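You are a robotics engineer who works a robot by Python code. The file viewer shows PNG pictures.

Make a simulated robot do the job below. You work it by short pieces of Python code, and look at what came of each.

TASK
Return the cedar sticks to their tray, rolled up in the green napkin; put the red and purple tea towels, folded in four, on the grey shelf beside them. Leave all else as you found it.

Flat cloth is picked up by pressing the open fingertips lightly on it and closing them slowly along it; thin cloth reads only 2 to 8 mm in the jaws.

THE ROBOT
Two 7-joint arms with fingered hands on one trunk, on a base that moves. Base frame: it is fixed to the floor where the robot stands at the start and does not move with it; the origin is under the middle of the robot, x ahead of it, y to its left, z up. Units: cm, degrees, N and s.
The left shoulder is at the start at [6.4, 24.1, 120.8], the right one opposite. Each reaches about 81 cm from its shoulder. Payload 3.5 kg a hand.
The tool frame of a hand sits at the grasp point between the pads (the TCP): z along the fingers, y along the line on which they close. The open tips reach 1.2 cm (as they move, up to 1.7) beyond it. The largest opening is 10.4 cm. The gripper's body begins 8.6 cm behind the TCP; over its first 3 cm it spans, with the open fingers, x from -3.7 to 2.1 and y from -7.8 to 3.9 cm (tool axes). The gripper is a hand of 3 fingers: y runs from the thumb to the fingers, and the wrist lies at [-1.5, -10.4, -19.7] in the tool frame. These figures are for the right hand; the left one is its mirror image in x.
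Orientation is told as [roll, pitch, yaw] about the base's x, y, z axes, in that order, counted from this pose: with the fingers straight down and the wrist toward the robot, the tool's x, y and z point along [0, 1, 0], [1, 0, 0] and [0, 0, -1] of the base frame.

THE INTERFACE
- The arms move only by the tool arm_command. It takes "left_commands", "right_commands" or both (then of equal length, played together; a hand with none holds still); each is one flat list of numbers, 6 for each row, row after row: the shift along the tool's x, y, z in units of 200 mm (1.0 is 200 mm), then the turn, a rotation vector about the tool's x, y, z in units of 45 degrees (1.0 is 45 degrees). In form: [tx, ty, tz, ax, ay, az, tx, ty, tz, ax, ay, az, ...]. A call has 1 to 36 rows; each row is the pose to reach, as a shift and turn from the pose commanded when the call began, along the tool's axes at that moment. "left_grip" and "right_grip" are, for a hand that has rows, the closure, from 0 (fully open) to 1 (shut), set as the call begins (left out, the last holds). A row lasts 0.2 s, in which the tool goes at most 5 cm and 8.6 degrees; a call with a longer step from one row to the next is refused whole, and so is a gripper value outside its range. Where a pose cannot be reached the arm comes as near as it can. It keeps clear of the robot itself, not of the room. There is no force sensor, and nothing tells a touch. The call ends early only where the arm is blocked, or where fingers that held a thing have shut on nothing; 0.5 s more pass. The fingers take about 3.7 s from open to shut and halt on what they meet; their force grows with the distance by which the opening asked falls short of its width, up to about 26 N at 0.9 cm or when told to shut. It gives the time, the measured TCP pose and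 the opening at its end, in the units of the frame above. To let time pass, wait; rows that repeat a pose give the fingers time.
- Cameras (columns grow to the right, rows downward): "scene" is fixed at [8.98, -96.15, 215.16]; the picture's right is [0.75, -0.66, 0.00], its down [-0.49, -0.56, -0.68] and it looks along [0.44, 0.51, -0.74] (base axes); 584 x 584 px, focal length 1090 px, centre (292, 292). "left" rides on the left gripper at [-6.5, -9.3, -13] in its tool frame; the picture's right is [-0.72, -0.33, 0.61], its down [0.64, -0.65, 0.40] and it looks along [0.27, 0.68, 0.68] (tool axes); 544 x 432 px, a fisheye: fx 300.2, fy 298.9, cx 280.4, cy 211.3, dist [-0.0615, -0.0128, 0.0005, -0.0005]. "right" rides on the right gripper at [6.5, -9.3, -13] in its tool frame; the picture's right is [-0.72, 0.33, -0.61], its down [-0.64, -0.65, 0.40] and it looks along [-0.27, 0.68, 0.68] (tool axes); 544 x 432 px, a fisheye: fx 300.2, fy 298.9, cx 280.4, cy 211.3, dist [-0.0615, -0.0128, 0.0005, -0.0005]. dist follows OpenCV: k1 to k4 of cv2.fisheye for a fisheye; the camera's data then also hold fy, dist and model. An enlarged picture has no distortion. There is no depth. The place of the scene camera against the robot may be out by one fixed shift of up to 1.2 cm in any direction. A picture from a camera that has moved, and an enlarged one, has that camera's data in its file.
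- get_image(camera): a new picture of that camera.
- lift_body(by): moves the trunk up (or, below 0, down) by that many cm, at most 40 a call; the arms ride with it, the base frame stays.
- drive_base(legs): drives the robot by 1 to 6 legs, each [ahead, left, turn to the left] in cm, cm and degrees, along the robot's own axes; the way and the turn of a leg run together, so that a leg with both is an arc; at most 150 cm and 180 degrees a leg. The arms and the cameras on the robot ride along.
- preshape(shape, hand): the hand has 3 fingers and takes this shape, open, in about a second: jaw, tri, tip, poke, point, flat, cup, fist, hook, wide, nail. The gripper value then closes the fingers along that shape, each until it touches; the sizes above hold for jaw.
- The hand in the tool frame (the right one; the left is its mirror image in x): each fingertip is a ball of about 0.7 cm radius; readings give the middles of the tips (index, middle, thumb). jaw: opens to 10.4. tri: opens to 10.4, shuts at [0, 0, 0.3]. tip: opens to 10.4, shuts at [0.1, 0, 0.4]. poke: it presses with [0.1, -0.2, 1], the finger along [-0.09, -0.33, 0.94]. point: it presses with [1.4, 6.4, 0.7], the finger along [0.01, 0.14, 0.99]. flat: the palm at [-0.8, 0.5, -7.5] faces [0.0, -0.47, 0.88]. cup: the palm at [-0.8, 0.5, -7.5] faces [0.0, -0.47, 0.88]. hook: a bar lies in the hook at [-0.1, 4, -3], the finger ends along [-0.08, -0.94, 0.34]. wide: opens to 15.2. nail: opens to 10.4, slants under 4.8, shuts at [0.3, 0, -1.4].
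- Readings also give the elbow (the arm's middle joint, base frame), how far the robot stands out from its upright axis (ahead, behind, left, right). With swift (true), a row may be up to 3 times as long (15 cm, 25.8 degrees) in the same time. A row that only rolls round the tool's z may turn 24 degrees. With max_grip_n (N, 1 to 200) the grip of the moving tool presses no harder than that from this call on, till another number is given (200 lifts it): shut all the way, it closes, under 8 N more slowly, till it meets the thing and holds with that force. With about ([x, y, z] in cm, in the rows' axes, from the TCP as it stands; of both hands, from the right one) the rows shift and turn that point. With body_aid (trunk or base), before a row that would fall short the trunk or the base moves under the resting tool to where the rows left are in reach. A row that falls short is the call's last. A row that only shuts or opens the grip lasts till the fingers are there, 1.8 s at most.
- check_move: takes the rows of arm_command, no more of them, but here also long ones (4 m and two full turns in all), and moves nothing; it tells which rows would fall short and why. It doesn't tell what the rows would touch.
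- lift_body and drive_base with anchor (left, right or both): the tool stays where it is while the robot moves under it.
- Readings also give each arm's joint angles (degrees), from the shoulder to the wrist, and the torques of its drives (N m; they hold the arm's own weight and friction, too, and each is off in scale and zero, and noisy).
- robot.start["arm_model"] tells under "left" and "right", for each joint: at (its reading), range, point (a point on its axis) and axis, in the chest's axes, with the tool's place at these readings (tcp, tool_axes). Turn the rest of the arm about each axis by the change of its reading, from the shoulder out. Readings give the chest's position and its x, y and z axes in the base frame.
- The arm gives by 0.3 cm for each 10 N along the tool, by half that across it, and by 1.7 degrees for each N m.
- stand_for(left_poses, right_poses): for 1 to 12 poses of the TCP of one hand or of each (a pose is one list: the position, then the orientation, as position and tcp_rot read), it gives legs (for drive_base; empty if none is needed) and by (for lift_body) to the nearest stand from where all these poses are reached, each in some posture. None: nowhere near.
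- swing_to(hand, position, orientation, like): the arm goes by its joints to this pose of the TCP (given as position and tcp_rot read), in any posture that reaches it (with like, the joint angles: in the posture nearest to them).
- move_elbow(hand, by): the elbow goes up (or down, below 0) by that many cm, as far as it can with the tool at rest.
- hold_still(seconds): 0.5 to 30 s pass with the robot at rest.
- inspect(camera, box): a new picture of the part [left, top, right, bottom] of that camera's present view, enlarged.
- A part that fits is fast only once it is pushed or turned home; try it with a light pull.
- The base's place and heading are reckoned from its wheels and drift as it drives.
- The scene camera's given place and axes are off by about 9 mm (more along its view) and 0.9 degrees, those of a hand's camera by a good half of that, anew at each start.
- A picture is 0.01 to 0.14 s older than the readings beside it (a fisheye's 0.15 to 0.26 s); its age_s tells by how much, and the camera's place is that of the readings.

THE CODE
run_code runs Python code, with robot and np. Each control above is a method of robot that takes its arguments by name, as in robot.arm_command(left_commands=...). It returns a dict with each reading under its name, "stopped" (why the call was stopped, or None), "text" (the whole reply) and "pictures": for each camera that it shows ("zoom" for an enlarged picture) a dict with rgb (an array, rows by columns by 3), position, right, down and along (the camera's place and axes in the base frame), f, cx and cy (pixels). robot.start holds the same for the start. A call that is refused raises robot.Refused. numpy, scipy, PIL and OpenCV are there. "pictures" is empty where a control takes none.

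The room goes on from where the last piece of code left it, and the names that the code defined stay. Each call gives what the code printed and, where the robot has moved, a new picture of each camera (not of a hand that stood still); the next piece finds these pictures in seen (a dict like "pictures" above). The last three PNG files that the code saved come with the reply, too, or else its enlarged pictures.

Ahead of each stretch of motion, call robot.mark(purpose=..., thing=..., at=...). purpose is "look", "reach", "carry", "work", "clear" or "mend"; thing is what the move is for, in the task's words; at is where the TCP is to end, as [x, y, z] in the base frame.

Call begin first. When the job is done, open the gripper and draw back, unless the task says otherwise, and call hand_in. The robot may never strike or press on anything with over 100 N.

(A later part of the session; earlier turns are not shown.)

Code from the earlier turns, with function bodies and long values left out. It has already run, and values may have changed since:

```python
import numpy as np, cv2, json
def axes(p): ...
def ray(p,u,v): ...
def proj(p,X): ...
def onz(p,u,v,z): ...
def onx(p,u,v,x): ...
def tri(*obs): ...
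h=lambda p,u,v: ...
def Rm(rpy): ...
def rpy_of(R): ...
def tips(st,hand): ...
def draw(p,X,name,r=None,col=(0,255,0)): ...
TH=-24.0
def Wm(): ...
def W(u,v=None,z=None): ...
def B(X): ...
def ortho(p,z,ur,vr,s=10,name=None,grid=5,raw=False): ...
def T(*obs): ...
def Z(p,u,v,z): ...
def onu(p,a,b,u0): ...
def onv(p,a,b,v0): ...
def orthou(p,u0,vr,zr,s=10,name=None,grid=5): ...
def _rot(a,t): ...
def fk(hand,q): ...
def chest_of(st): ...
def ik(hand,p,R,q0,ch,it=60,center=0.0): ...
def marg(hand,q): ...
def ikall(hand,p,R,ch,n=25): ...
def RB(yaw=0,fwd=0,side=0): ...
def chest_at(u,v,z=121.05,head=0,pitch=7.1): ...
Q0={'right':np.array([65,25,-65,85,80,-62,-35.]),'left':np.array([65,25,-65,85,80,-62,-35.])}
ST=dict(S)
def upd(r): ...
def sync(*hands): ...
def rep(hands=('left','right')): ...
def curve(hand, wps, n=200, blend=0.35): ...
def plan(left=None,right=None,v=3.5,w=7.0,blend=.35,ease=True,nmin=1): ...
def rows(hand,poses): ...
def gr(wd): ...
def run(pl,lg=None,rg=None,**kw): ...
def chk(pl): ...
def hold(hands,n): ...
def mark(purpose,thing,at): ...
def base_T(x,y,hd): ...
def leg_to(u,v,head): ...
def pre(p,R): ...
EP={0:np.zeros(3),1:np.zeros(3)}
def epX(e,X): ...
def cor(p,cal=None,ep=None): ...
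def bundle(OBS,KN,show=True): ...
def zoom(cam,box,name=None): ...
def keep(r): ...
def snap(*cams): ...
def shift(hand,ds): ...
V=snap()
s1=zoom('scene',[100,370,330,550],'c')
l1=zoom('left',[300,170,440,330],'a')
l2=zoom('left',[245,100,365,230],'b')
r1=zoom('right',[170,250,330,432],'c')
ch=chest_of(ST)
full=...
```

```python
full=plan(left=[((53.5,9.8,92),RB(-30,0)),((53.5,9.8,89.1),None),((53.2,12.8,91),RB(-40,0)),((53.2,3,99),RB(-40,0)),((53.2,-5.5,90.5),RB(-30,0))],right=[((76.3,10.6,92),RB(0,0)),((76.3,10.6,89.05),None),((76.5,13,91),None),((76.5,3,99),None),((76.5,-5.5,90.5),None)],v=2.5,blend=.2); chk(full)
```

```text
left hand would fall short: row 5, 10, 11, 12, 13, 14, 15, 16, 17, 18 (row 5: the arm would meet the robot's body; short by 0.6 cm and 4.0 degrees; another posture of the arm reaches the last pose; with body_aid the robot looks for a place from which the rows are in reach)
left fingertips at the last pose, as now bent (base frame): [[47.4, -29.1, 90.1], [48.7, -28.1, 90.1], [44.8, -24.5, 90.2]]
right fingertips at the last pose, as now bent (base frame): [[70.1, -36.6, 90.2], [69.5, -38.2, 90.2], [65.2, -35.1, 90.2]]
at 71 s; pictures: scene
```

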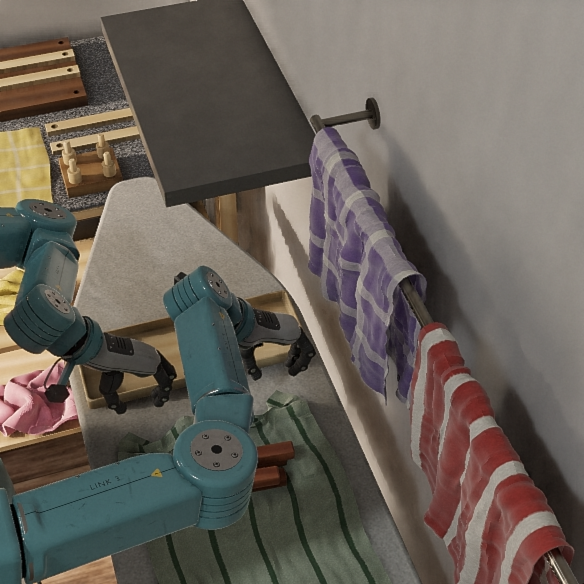

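```python
poses=[('flapL','left',(53.3,10,89),RB(-20,0)),('flapR','right',(76.5,13,89),RB(0,0)),('topL','left',(53,0,108),RB(-20,0)),('topR','right',(76.5,0,108),RB(0,0)),
 ('tailL','left',(54,-25.5,89),RB(0,0)),('tailR','right',(77,-25,89),RB(0,0)),('stack','right',(65.5,0,90),RB(90,0)),('tray','right',(66,25,92),RB(90,10,0)),('trayL','left',(66,25,92),RB(-90,15,0)),('stackL','left',(66,0,90),RB(-90,15,0))]
print([p[0] for p in poses])
Qa={'right':np.array([87,2,-90,81,44,-85,87.]),'left':np.array([76,24,-100,130,30,-100,100.])}
for hd in (-5,5):
 for u in (15,17):
  for v in (-2,2,5):
    ch=chest_at(u,v,121,hd); row=[]
    for nm,hand,p,R in poses:
        q,e,P=ik(hand,W(p),R,Qa[hand] if nm[:3] not in('sta','tra') else Q0[hand],ch,60,.3); row.append(f'{marg(hand,q):3.0f}/{q[3]:3.0f}' if e<.1 else f'  x{e:4.1f}')
    print(hd,u,v,' '.join(row))
```

```text
['flapL', 'flapR', 'topL', 'topR', 'tailL', 'tailR', 'stack', 'tray', 'trayL', 'stackL']
-5 15 -2   3/141   x24.9   8/136  18/ 58   x 2.6  54/ 77  30/ 67   x88.0  46/ 98  45/ 99
-5 15 2   6/138   x13.6  14/130  26/ 66   x12.1  57/ 77  36/ 71   x14.4  43/101  48/ 96
-5 15 5   9/135   0/ 31  19/125  31/ 70   x19.0  59/ 75  40/ 73   x 2.5  41/103  45/ 92
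-5 17 -2   x 0.6   x23.3   5/139  21/ 66   x 3.0  53/ 84  33/ 74   x21.9  41/103  40/104
-5 17 2   2/142   x 4.3  11/133  28/ 73   x12.1  56/ 83  39/ 78   x 7.0  38/106  43/101
-5 17 5   5/139   6/ 45  16/128  33/ 77   x18.8  58/ 82  43/ 80   2/ 47  36/108  47/ 97
5 15 -2  11/133   1/ 28  17/127  34/ 75   x13.9  53/ 91  46/ 82   x 3.5  46/ 87  42/ 86
5 15 2  14/130  14/ 49  22/122  34/ 82   x22.3  54/ 90  49/ 86  10/ 50  48/ 90  36/ 82
5 15 5  17/127  21/ 58  27/117  34/ 86   x28.4  55/ 89  48/ 88  17/ 60  50/ 92  31/ 79
5 17 -2   7/137   7/ 42  13/131  33/ 82   x13.5  47/ 97  48/ 88   2/ 41  47/ 93  44/ 92
5 17 2  11/133  17/ 57  19/125  33/ 88   x21.8  48/ 96  50/ 92  13/ 58  48/ 96  38/ 88
5 17 5  14/130  24/ 65  24/120  33/ 91   x27.8  50/ 94  49/ 94  19/ 67  47/ 97  33/ 85
at 71 s; pictures: none, as the robot has not moved
```

```python
mark('reach','green napkin',(76.3,10.6,89.1))
x,y,hd=ST['robot x, y, heading']; lg=leg_to(16,3.3,hd-TH); print(lg)
r=robot.drive_base(legs=[lg],anchor='both'); upd(r); sync(); rep(); 
CUR=2; EP[2]=np.zeros(3)
V=snap(); ortho(V['right'],88.3,(46,86),(-8,22),18,'a'); ortho(V['left'],88.3,(46,86),(-8,22),18,'b');
l1=zoom('left',[300,170,440,330]); l2=zoom('left',[245,100,365,230]); r1=zoom('right',[170,250,330,432])
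full=plan(left=[((53.5,9.8,92),RB(-25,0)),((53.5,9.8,89.1),None),((53.2,12.8,91),RB(-25,0)),((53.2,3,99),RB(-25,0)),((53.2,-5.5,90.5),RB(-20,0))],right=[((76.3,10.6,92),RB(0,0)),((76.3,10.6,89.05),None),((76.5,13,91),None),((76.5,3,99),None),((76.5,-5.5,90.5),None)],v=2.5,blend=.2); chk(full)
```

```text
[-5.511487515002649, 1.5929764348392044, 0.0]
t 73.0 stopped None base [15.63, -3.19, -19.0]
left B [55.42 12.11 94.5 ] err [0. 0. 0.] rerr [0. 0. 0.] w 3.81 q [  63.   25.  -73.  131.   28. -107.   79.] elb [ 43.  40. 106.]
   tips [[58.07, 11.59, 94.1], [58.05, 13.23, 94.12], [52.75, 12.09, 94.19]] tq [7.94, 0.58, 6.0, 2.72, -0.94, 0.09, 0.16]
right B [75.38 12.05 94.56] err [0. 0. 0.] rerr [0. 0. 0.] w 3.47 q [ 88.   1. -88.  68.  45. -78.  77.] elb [ 54. -15. 116.]
   tips [[77.84, 12.64, 94.22], [77.89, 10.99, 94.19], [72.81, 12.04, 94.28]] tq [16.97, -1.02, 5.22, 0.39, -0.56, 0.28, 0.12]
every row is in reach
left fingertips at the last pose, as now bent (base frame): [[47.9, -28.9, 90.1], [49.0, -27.7, 90.1], [44.5, -24.9, 90.2]]
right fingertips at the last pose, as now bent (base frame): [[70.2, -36.6, 90.1], [69.6, -38.2, 90.1], [65.3, -35.1, 90.2]]
at 73 s; pictures: scene, a.png, b.png
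```

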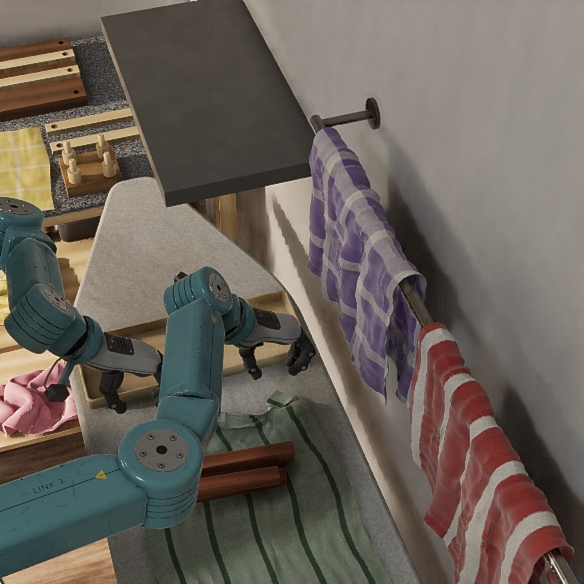

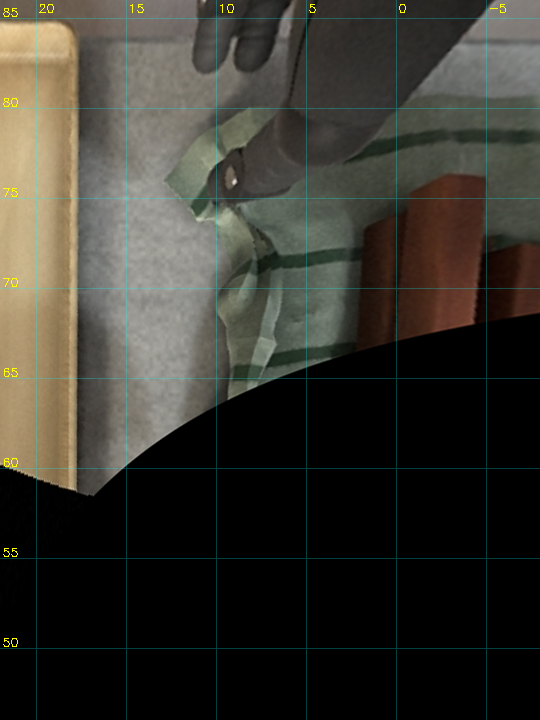

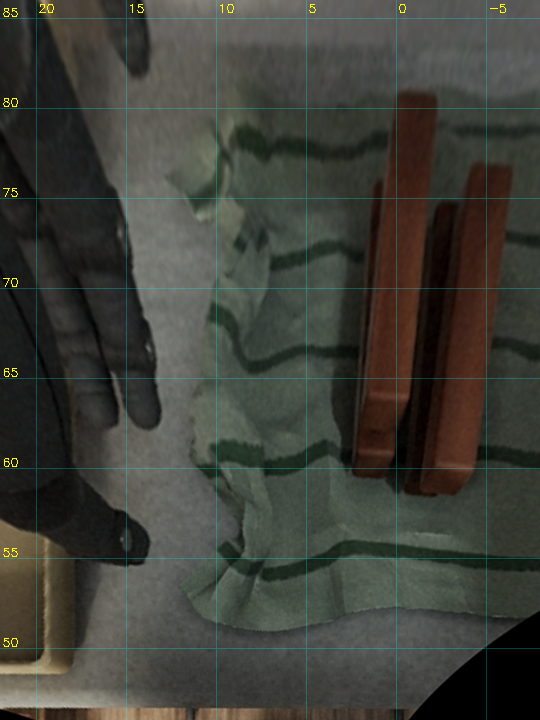

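```python
pl=plan(left=[((53.5,9.7,92),RB(-25,0)),((53.5,9.7,89.05),None)],right=[((76.3,10.5,92),RB(0,0)),((76.3,10.5,89.0),None)],v=1.5)
run(pl,lg=3.1,rg=3.0); rep()
l1=zoom('left',[220,180,380,360],'a'); r1=zoom('right',[190,180,350,360],'b')
```

```text
t 74.7 stopped None base [15.61, -3.18, -19.0]
left B [53.48  9.67 89.14] err [-0.02 -0.03  0.09] rerr [-0.1  0.2  0.2] w 3.18 q [ 59.  31. -79. 129.  26. -84.  60.] elb [ 41.  43. 104.]
   tips [[55.27, 8.2, 88.76], [55.94, 9.71, 88.85], [51.4, 10.69, 88.9]] tq [6.54, 0.98, 5.17, 2.98, -0.65, 0.24, 0.09]
right B [76.3  10.48 89.21] err [ 0.   -0.02  0.21] rerr [-0.1  0.1 -0. ] w 3.04 q [ 82.   2. -90.  64.  40. -72.  77.] elb [ 53. -16. 113.]
   tips [[78.47, 11.02, 88.76], [78.47, 9.38, 88.85], [74.0, 10.54, 88.87]] tq [14.23, -1.49, 3.92, 0.29, -0.24, 0.33, 0.03]
at 75 s; pictures: scene, right, left, a.png, b.png
```

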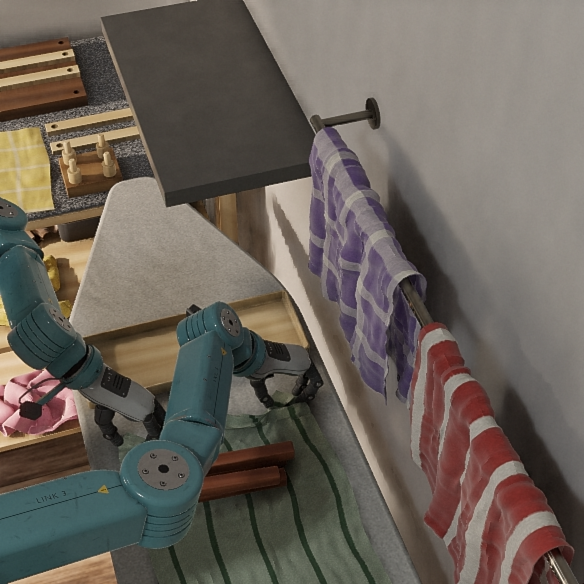

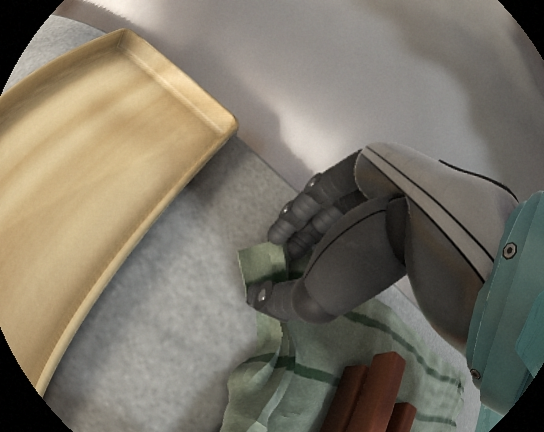

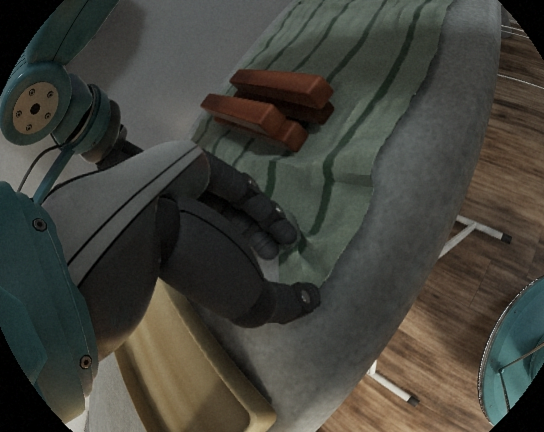

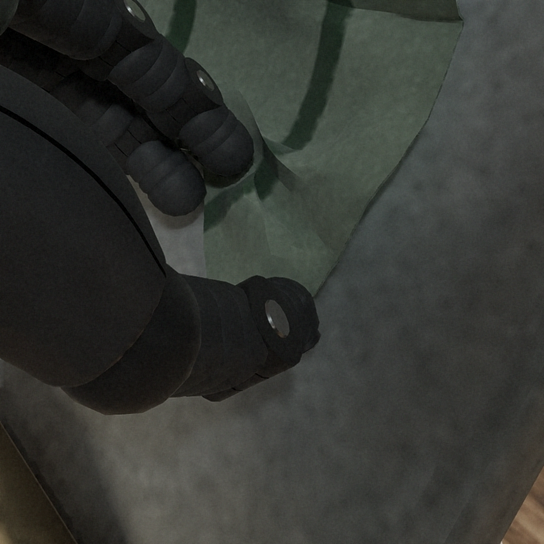

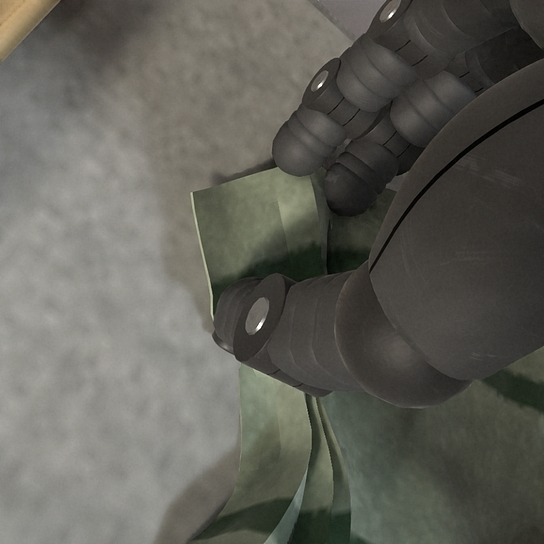

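```python
ds=[(0,0,0)]*7
run({'left':shift('left',[(0,0,-.03)]*7),'right':shift('right',ds)},lg=0,rg=0); rep(); print(ST['left_fingertips'],ST['right_fingertips'])
l1=zoom('left',[220,180,380,360],'a'); r1=zoom('right',[190,180,350,360],'b')
```

```text
t 78.3 stopped None base [15.61, -3.18, -19.0]
left B [53.48  9.69 89.14] err [-0.02 -0.01  0.12] rerr [-0.   0.3  0.1] w 0.0 q [ 60.  31. -80. 129.  26. -84.  60.] elb [ 41.  43. 105.]
   tips [[53.51, 9.16, 88.68], [53.86, 10.63, 88.76], [53.21, 9.93, 88.8]] tq [6.85, 1.08, 5.25, 3.14, -0.55, 0.06, 0.11]
right B [76.27 10.49 89.15] err [-0.03 -0.01  0.15] rerr [-0.   0.1  0. ] w 0.0 q [ 82.   2. -90.  64.  40. -71.  77.] elb [ 53. -16. 113.]
   tips [[76.22, 11.01, 88.86], [75.85, 9.41, 89.01], [75.07, 10.54, 88.88]] tq [15.46, -0.86, 4.06, 0.32, -0.43, 0.38, 0.15]
[[-0.47, 0.25, 0.46], [1.01, -0.06, 0.39], [0.1, -0.35, 0.34]] [[0.52, -0.05, 0.29], [-1.08, -0.42, 0.14], [0.05, -1.2, 0.27]]
at 78 s; pictures: scene, right, left, a.png, b.png
```

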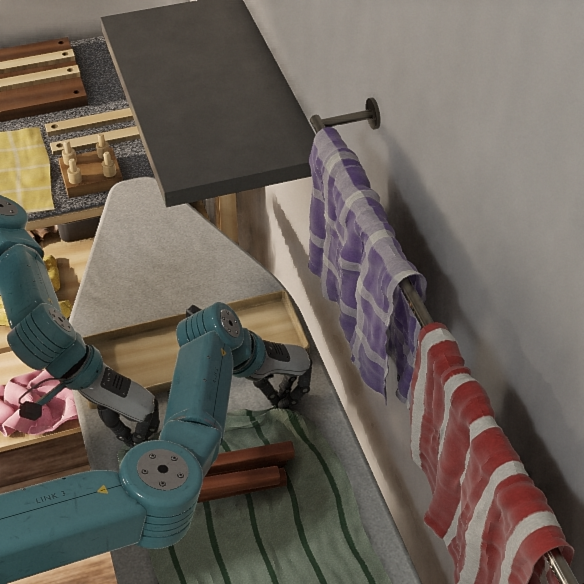

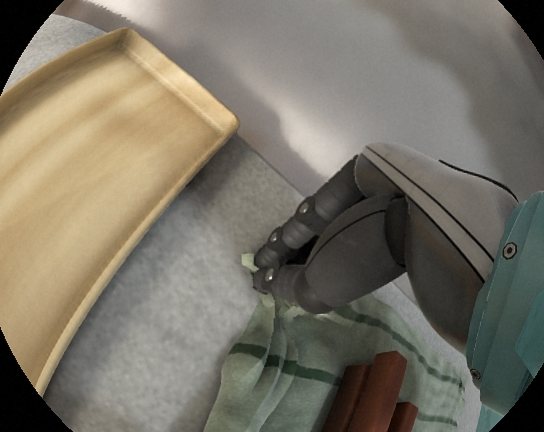

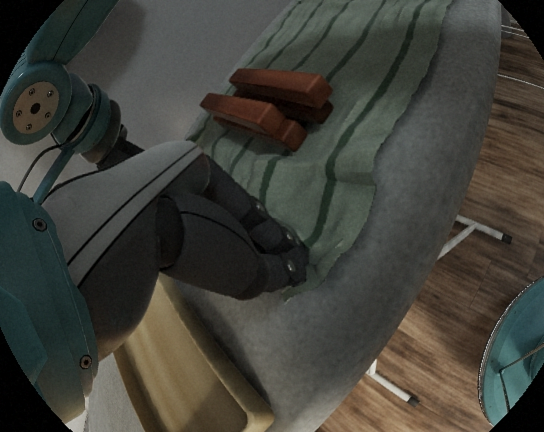

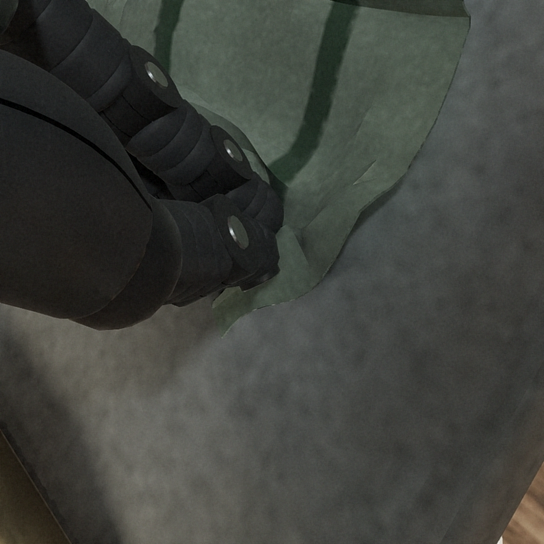

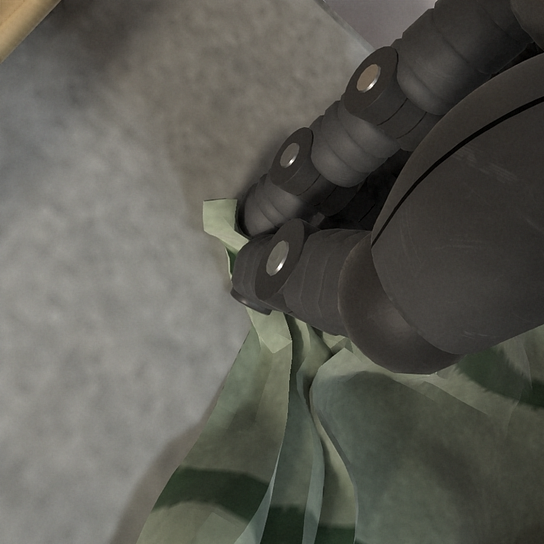

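```python
mark('work','green napkin',(76.5,-5,90.5))
pl=plan(left=[((53.4,10.2,91.2),None)],right=[((76.4,11.0,91.2),None)],v=1.0)
run(pl); rep(); print(ST['left_fingertips'],ST['right_fingertips'])
l1=zoom('left',[220,160,400,360],'a'); r1=zoom('right',[170,200,350,432],'b')
```

```text
t 79.6 stopped None base [15.61, -3.18, -19.0]
left B [53.39 10.19 91.23] err [-0.01 -0.01  0.03] rerr [-0.   0.2  0.1] w 0.0 q [ 62.  32. -77. 132.  30. -86.  60.] elb [ 41.  43. 106.]
   tips [[53.47, 9.55, 90.88], [53.93, 11.16, 90.83], [52.97, 10.44, 90.87]] tq [7.71, 0.79, 6.15, 2.78, -0.85, 0.3, 0.09]
right B [76.42 11.05 91.21] err [0.02 0.05 0.01] rerr [0. 0. 0.] w 0.0 q [ 84.   1. -89.  65.  42. -74.  76.] elb [ 53. -15. 114.]
   tips [[76.37, 11.57, 90.92], [76.0, 9.97, 91.07], [75.22, 11.1, 90.94]] tq [17.33, -1.34, 4.63, 0.75, -0.56, 0.33, 0.09]
[[-0.55, 0.34, 0.35], [1.11, 0.07, 0.4], [0.05, -0.49, 0.36]] [[0.52, -0.05, 0.29], [-1.08, -0.42, 0.14], [0.05, -1.2, 0.27]]
at 80 s; pictures: scene, right, left, a.png, b.png
```

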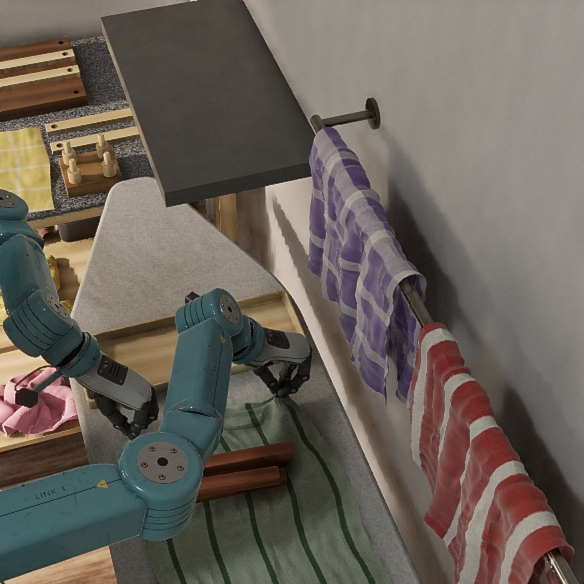

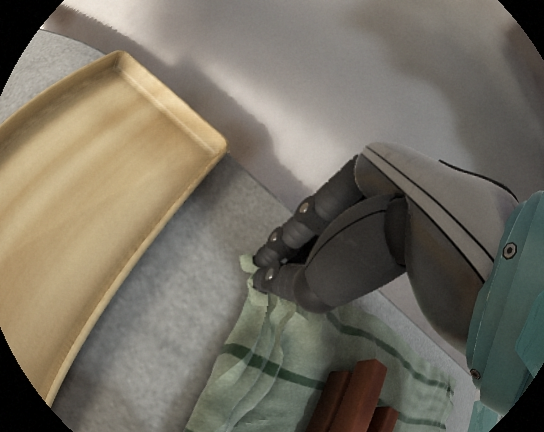

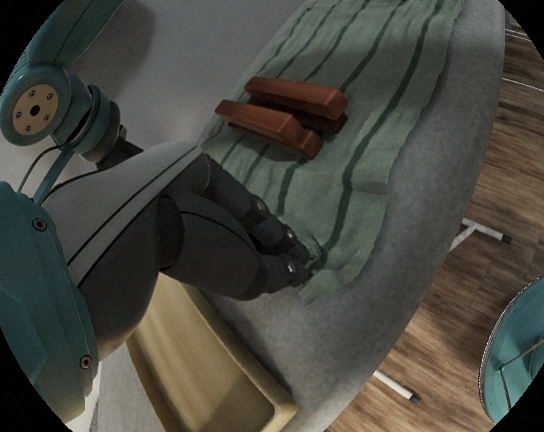

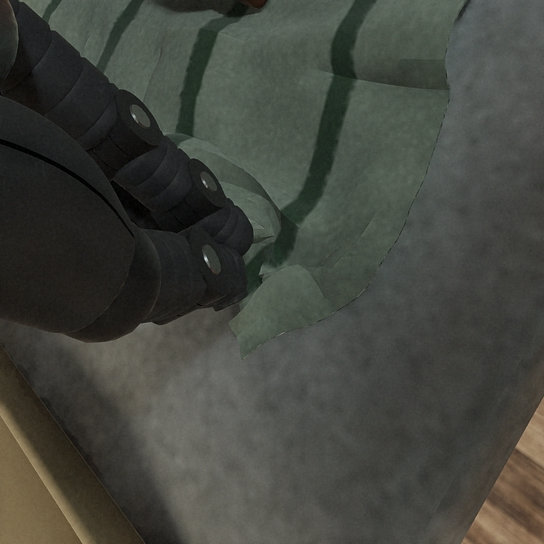

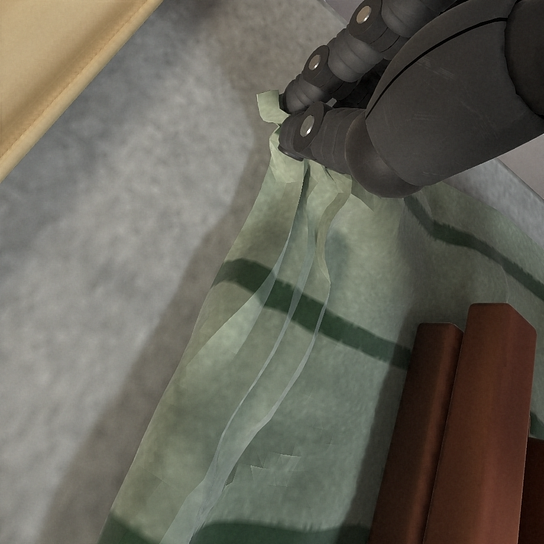

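```python
mark('mend','green napkin',(53.6,9.8,89.05))
pl=plan(left=[((53.4,10.4,92.0),RB(-20,-2))],right=[((77.0,13.0,91.0),None)],v=.5,nmin=7)
run(pl,lg=3.8); rep(); print(ST['left_fingertips'],ST['right_fingertips'])
V=snap(); ortho(V['left'],88.3,(46,70),(-4,18),30,'a',grid=2); r1=zoom('right',[170,200,350,432],'b'); l1=zoom('left',[220,160,400,360],'c')
```

```text
t 81.6 stopped None base [15.61, -3.18, -19.0]
left B [53.4  10.37 91.98] err [ 0.   -0.03 -0.02] rerr [-0.3 -0.2  0.3] w 3.81 q [ 62.  30. -75. 132.  32. -91.  64.] elb [ 42.  42. 106.]
   tips [[55.58, 8.86, 91.56], [56.18, 10.54, 91.47], [50.86, 11.22, 91.74]] tq [8.24, 0.73, 6.0, 2.93, -0.82, 0.26, 0.08]
right B [77.04 12.99 90.99] err [ 0.04 -0.01 -0.01] rerr [0. 0. 0.] w 0.0 q [ 84.  -4. -88.  57.  42. -72.  74.] elb [ 53. -13. 114.]
   tips [[76.99, 13.51, 90.7], [76.62, 11.91, 90.85], [75.84, 13.04, 90.72]] tq [16.82, -1.92, 4.47, 1.06, -0.59, 0.35, 0.17]
[[-0.65, 2.58, 0.36], [1.13, 2.56, 0.42], [-0.07, -2.67, 0.32]] [[0.52, -0.05, 0.29], [-1.08, -0.42, 0.14], [0.05, -1.2, 0.27]]
at 82 s; pictures: scene, right, left, a.png, b.png, c.png
```

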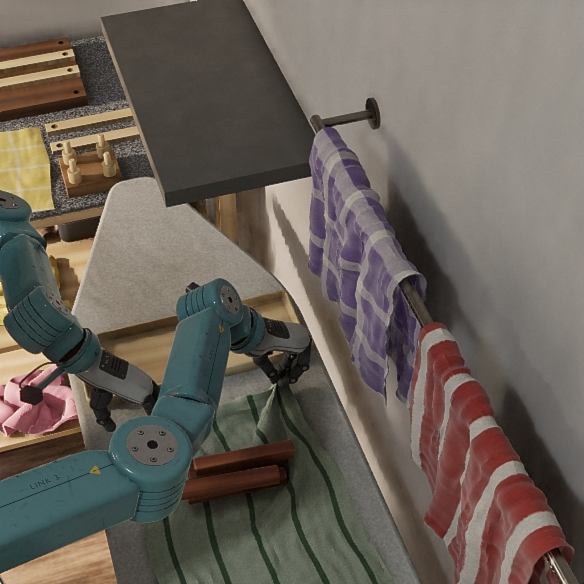

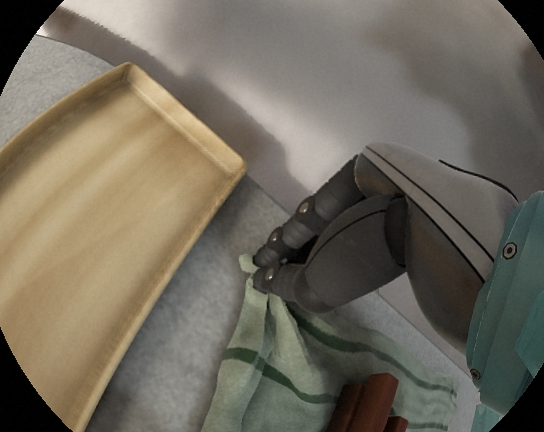

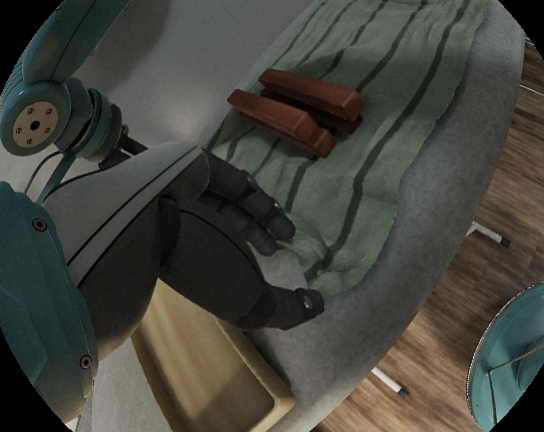

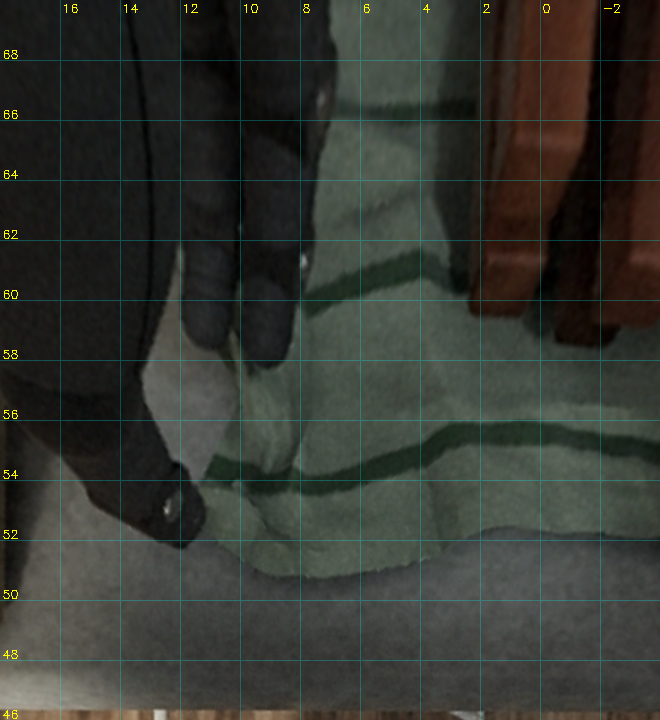

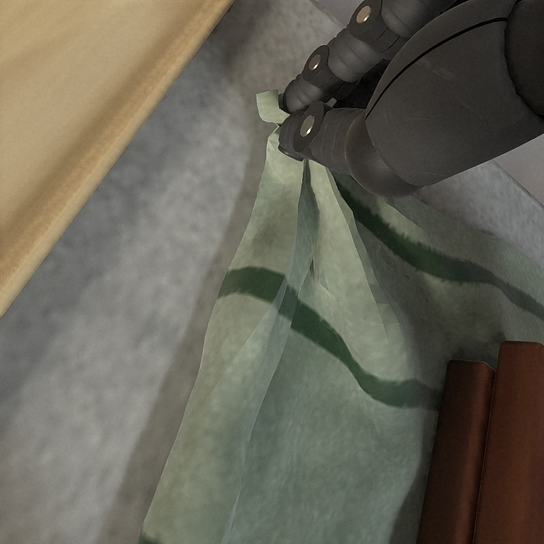

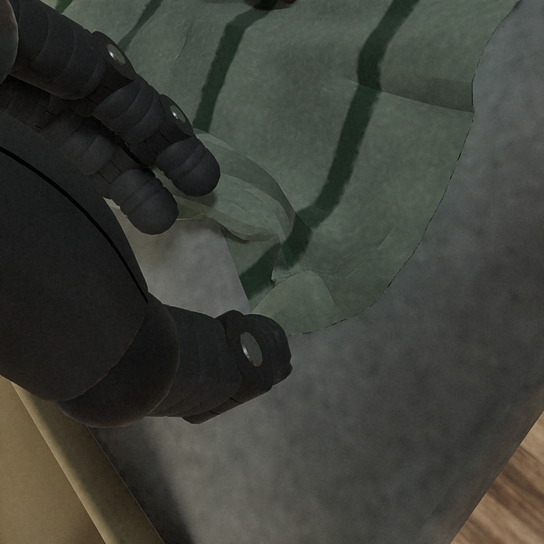

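```python
pl=plan(left=[((54.2,10.0,90.8),RB(-12,2.5)),((54.2,10.0,89.0),None)],v=1.0)
run(pl,lg=3.3); rep(['left']); print(ST['left_fingertips'])
l1=zoom('left',[220,180,380,360],'a')
```

```text
t 83.1 stopped None base [15.61, -3.18, -19.0]
left B [54.21  9.95 89.21] err [ 0.01 -0.05  0.21] rerr [ 0.  -0.2  0.2] w 3.23 q [ 58.  28. -81. 129.  19. -93.  72.] elb [ 41.  41. 104.]
   tips [[56.34, 8.85, 88.94], [56.77, 10.48, 88.92], [51.86, 10.46, 88.82]] tq [5.87, 1.08, 4.55, 2.06, -0.48, 0.11, 0.04]
[[-0.63, 2.3, 0.36], [1.06, 2.38, 0.4], [0.0, -2.42, 0.29]]
at 83 s; pictures: scene, left, a.png
```

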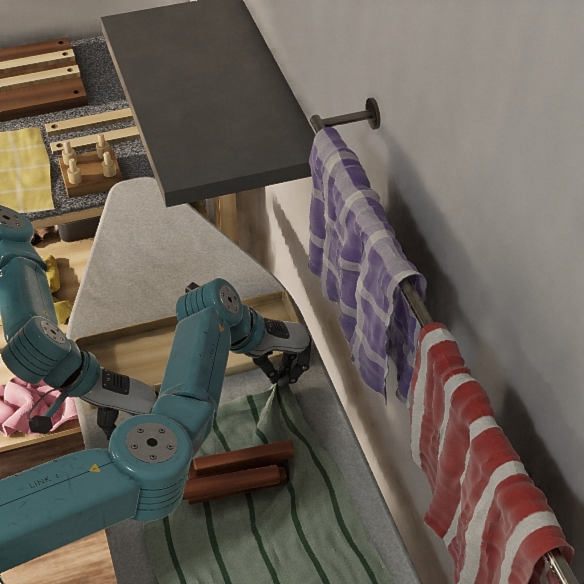

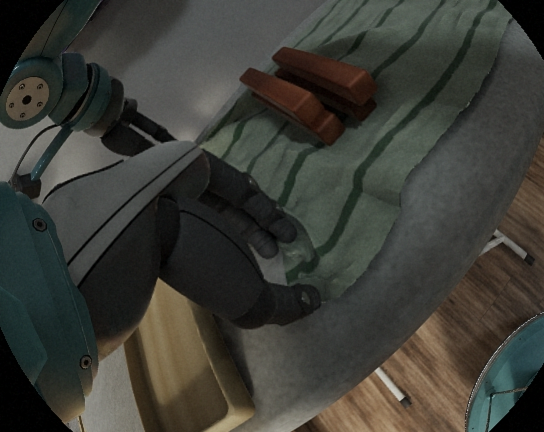

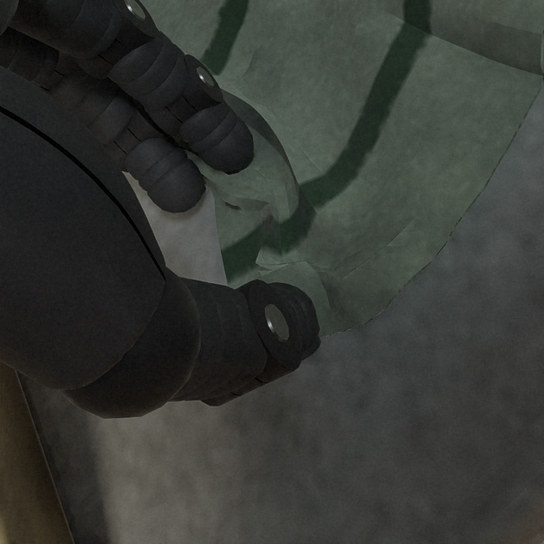

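```python
ds=[(min(.9,.16*(i+1)),-.2*min(.9,.16*(i+1)),0) for i in range(8)]
run({'left':shift('left',ds)},lg=0); rep(['left']); print(ST['left_fingertips'])
l1=zoom('left',[220,180,380,360],'a')
```

```text
t 85.1 stopped None base [15.62, -3.18, -19.0]
left B [55.12  9.75 89.05] err [ 0.02 -0.07  0.05] rerr [ 0.2 -0.1  0.2] w 0.24 q [ 59.  27. -80. 127.  19. -92.  71.] elb [ 41.  41. 104.]
   tips [[54.77, 9.46, 88.84], [55.04, 10.79, 89.01], [54.14, 10.04, 88.92]] tq [7.17, 1.13, 5.56, 3.16, -0.9, 0.15, 0.11]
[[-0.36, -0.29, 0.2], [1.0, -0.3, 0.04], [0.07, -1.02, 0.09]]
at 85 s; pictures: scene, left, a.png
```

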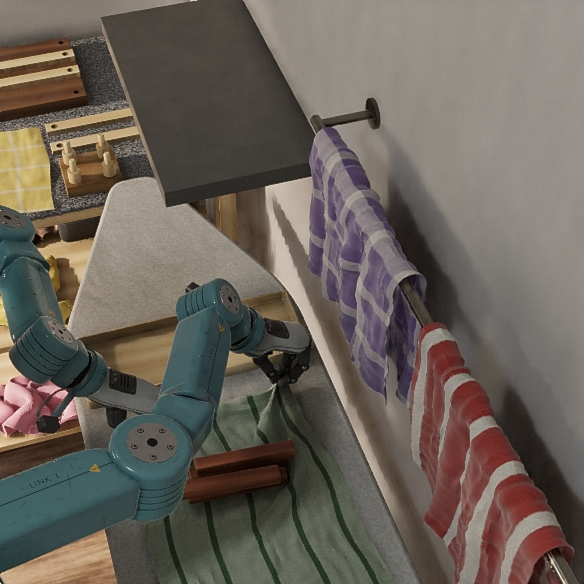

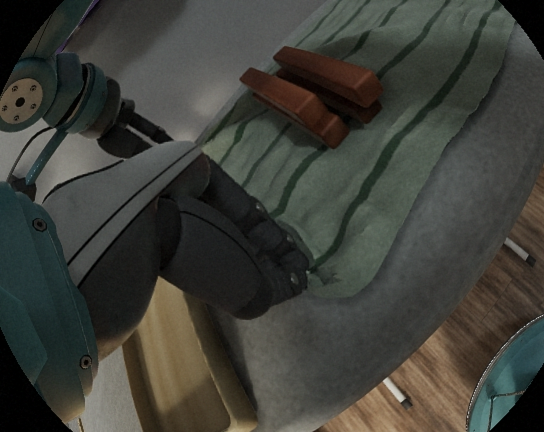

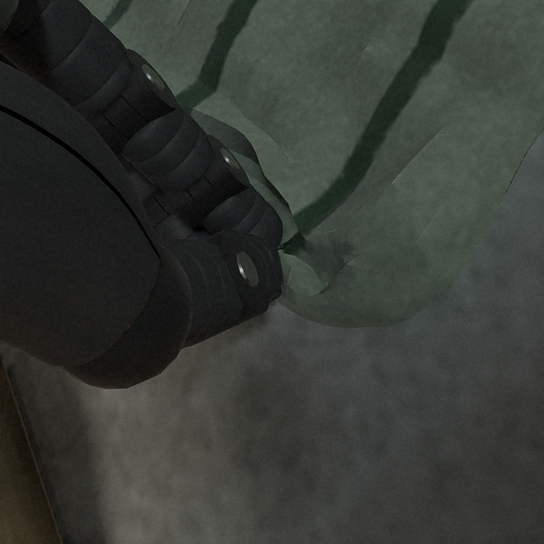

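```python
mark('work','green napkin',(76.5,-5,90.5))
pl=plan(left=[((55.0,10.3,91),None),((54.6,12.0,92.3),RB(-18,0))],right=[((77.0,12.8,91.6),None),((77,12.4,92.5),None)],v=.9)
run(pl); rep(); print(ST['left_fingertips'])
l1=zoom('left',[200,100,400,340],'a'); r1=zoom('right',[150,200,400,432],'b')
```

```text
t 87.0 stopped None base [15.61, -3.18, -19.0]
left B [54.59 12.   92.27] err [-0.01  0.   -0.03] rerr [ 0.1  0.1 -0.2] w 0.0 q [ 62.  32. -75. 132.  30. -90.  64.] elb [ 41.  44. 106.]
   tips [[53.98, 11.19, 92.16], [54.49, 12.99, 92.04], [54.04, 12.11, 92.11]] tq [8.13, 1.34, 6.37, 2.44, -0.75, 0.33, 0.07]
right B [77.   12.42 92.48] err [ 0.    0.02 -0.02] rerr [-0.   0.1  0. ] w 0.0 q [ 86.  -2. -89.  60.  44. -73.  74.] elb [ 53. -14. 115.]
   tips [[76.95, 12.94, 92.19], [76.58, 11.34, 92.34], [75.8, 12.47, 92.21]] tq [17.68, -0.93, 5.01, 0.25, -0.48, 0.36, 0.08]
[[-0.96, -0.33, 0.11], [0.91, -0.4, 0.23], [-0.06, -0.56, 0.16]]
at 87 s; pictures: scene, right, left, a.png, b.png
```

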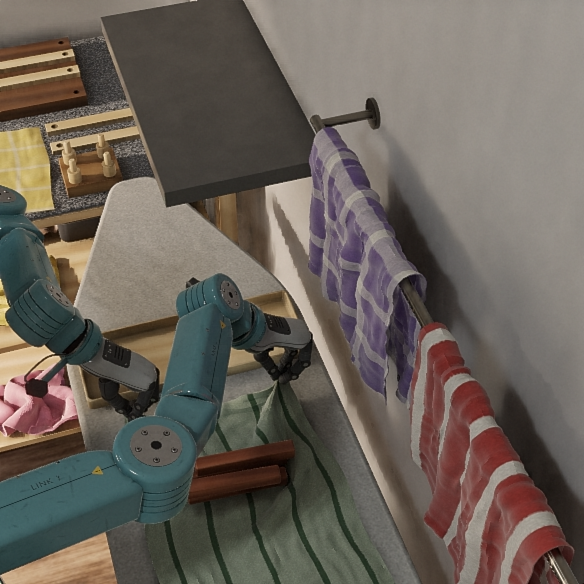

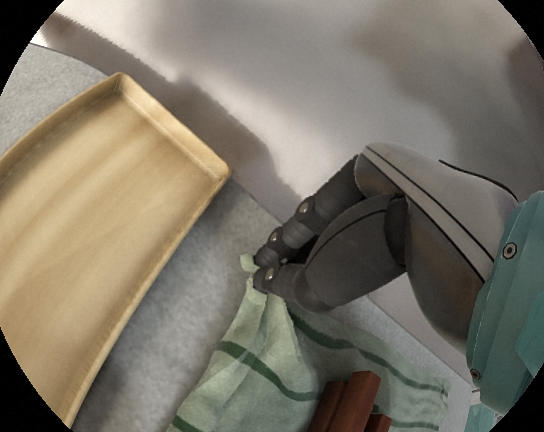

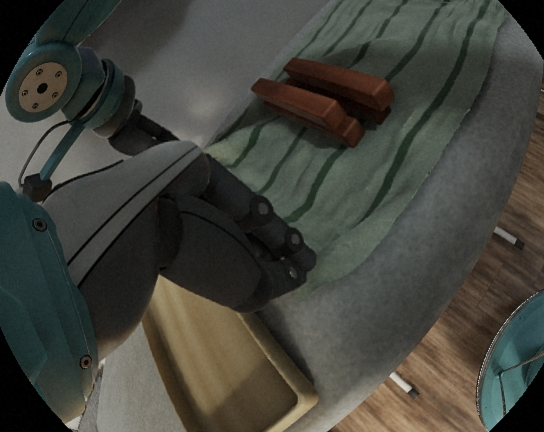

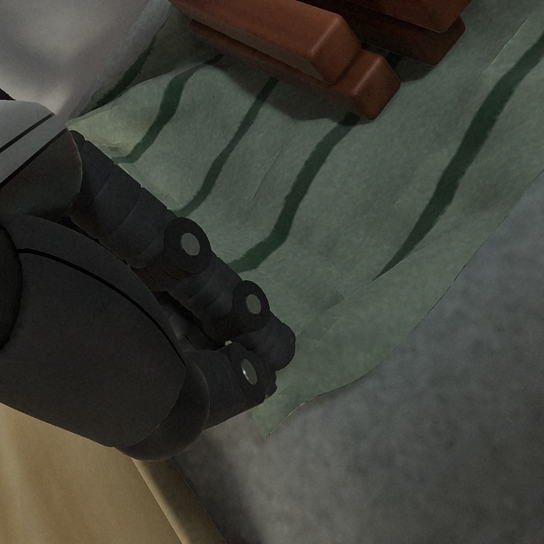

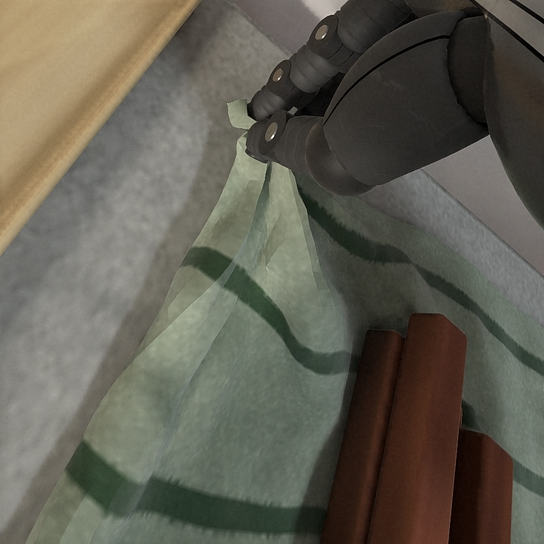

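```python
s1=zoom('scene',[90,360,200,470],'a'); l1=zoom('left',[260,220,370,330],'b')
for z in(88.3,90,91.5): print(Z(l1,*proj(cor(l1),W(54,12,92)),z))
ortho(snap('left')['left'],88.3,(46,70),(-4,18),30,'c',grid=2);
```

```text
[56.81 12.87 88.3 ]
[55.52 12.47 90.  ]
[54.38 12.12 91.5 ]
at 87 s; pictures: a.png, b.png, c.png
```

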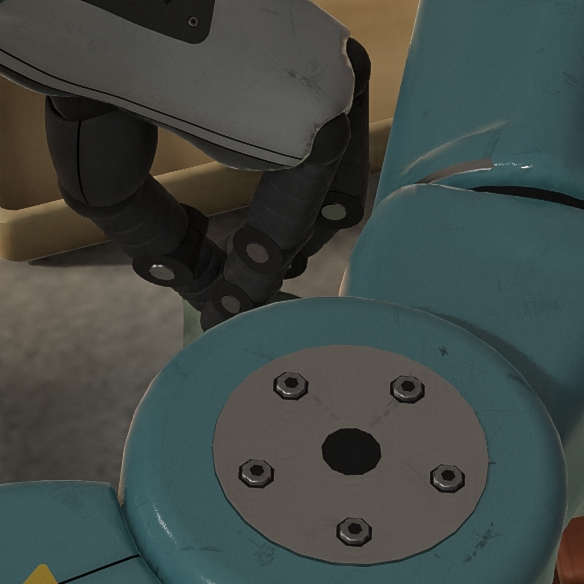

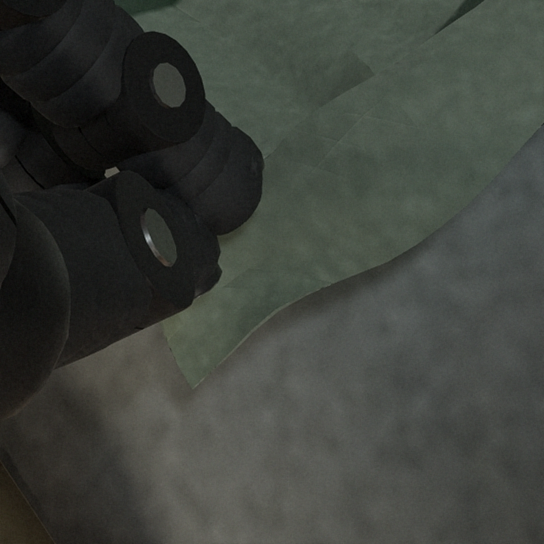

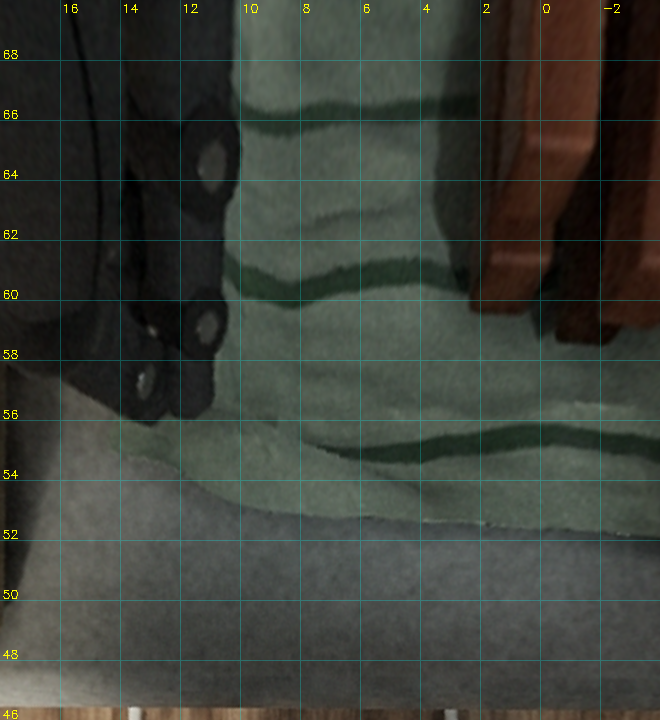

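```python
X,e=T((s1,184,297),(l1,194,390)); print(X,e)
if X[2]>90:
    pl=plan(left=[((54.7,9.5,96),None),((54.7,3,98.7),None),((54.7,-1.5,98.0),None)],right=[((77,9.8,96.2),None),((77,3,99),None),((77,-1.5,98.3),None)],v=1.7,blend=.5)
    run(pl); rep(); print(ST['left_fingertips'])
    s1=zoom('scene',[120,370,340,560],'a')
```

```text
[53.16 13.54 90.74] [0.13 0.13]
t 89.7 stopped None base [15.62, -3.18, -19.0]
left B [54.73 -1.49 97.97] err [ 0.03  0.01 -0.03] rerr [ 0.1  0.2 -0.2] w 0.0 q [  78.    5.  -80.  116.   38. -100.   77.] elb [ 49.  30. 111.]
   tips [[54.12, -2.3, 97.86], [54.62, -0.5, 97.74], [54.18, -1.37, 97.81]] tq [9.04, -1.08, 7.05, 2.08, -0.89, 0.16, 0.11]
right B [76.95 -1.54 98.29] err [-0.05 -0.04 -0.01] rerr [-0.1  0.1 -0. ] w 0.0 q [ 90.  25. -85.  88.  49. -78.  71.] elb [ 53. -28. 117.]
   tips [[76.9, -1.02, 98.0], [76.53, -2.62, 98.15], [75.75, -1.49, 98.02]] tq [17.35, -0.43, 6.38, 0.19, -0.48, 0.27, 0.09]
[[-0.96, -0.33, 0.11], [0.91, -0.4, 0.23], [-0.06, -0.56, 0.16]]
at 90 s; pictures: scene, right, left, a.png
```

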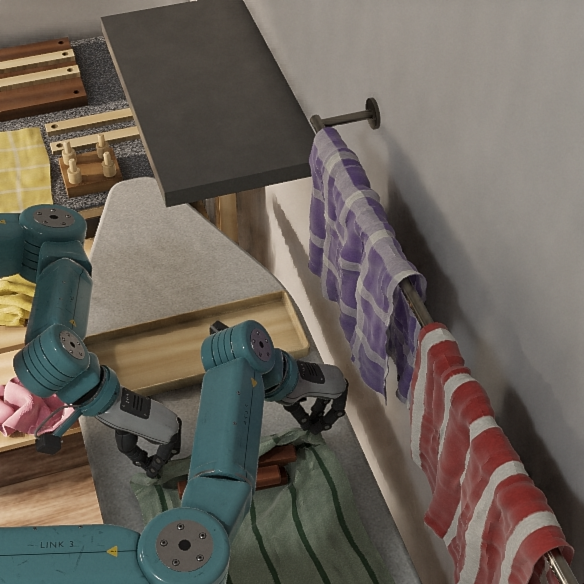

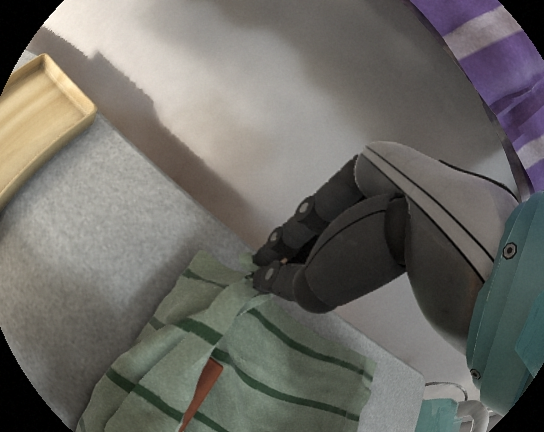

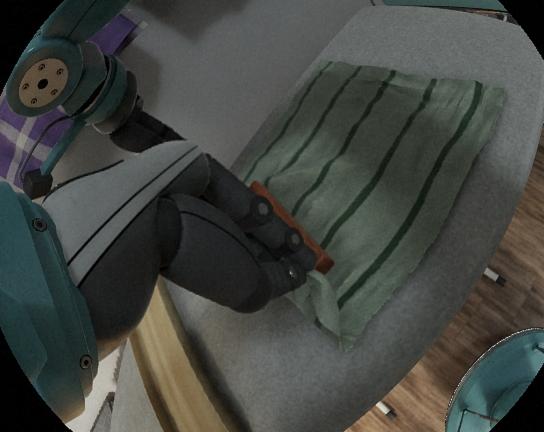

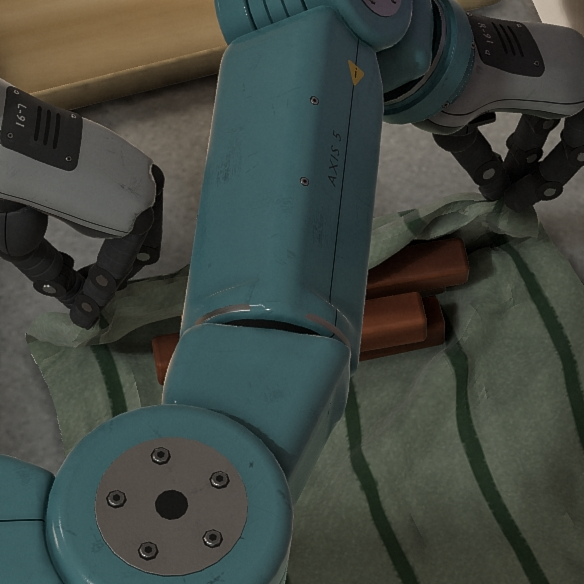

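```python
r1=zoom('right',[60,220,340,432],'a')
pl=plan(left=[((54.2,-4.2,96.2),None),((54.2,-5.6,93.8),None)],right=[((77.3,-4.4,96.4),None),((77.3,-5.8,94),None)],v=1.3,blend=.5)
run(pl); rep(); print(ST['left_fingertips'])
s1=zoom('scene',[120,370,340,580],'b'); r1=zoom('right',[60,200,340,432],'c')
```

```text
t 91.7 stopped None base [15.61, -3.18, -19.0]
left B [54.23 -5.61 93.83] err [ 0.03 -0.01  0.03] rerr [ 0.1  0.2 -0.2] w 0.0 q [ 74.  -2. -86. 108.  32. -96.  78.] elb [ 48.  26. 109.]
   tips [[53.62, -6.42, 93.72], [54.13, -4.62, 93.6], [53.68, -5.49, 93.67]] tq [8.41, -1.73, 6.93, 2.56, -0.96, 0.14, 0.14]
right B [77.33 -5.79 94.02] err [0.03 0.01 0.02] rerr [0. 0. 0.] w 0.0 q [ 86.  32. -87.  90.  46. -72.  70.] elb [ 52. -31. 116.]
   tips [[77.3, -5.02, 93.74], [76.91, -6.87, 93.88], [76.13, -5.74, 93.75]] tq [16.08, 1.07, 6.0, 0.49, -0.62, 0.31, 0.12]
[[-0.96, -0.33, 0.11], [0.91, -0.4, 0.23], [-0.06, -0.56, 0.16]]
at 92 s; pictures: scene, right, left, a.png, b.png, c.png
```

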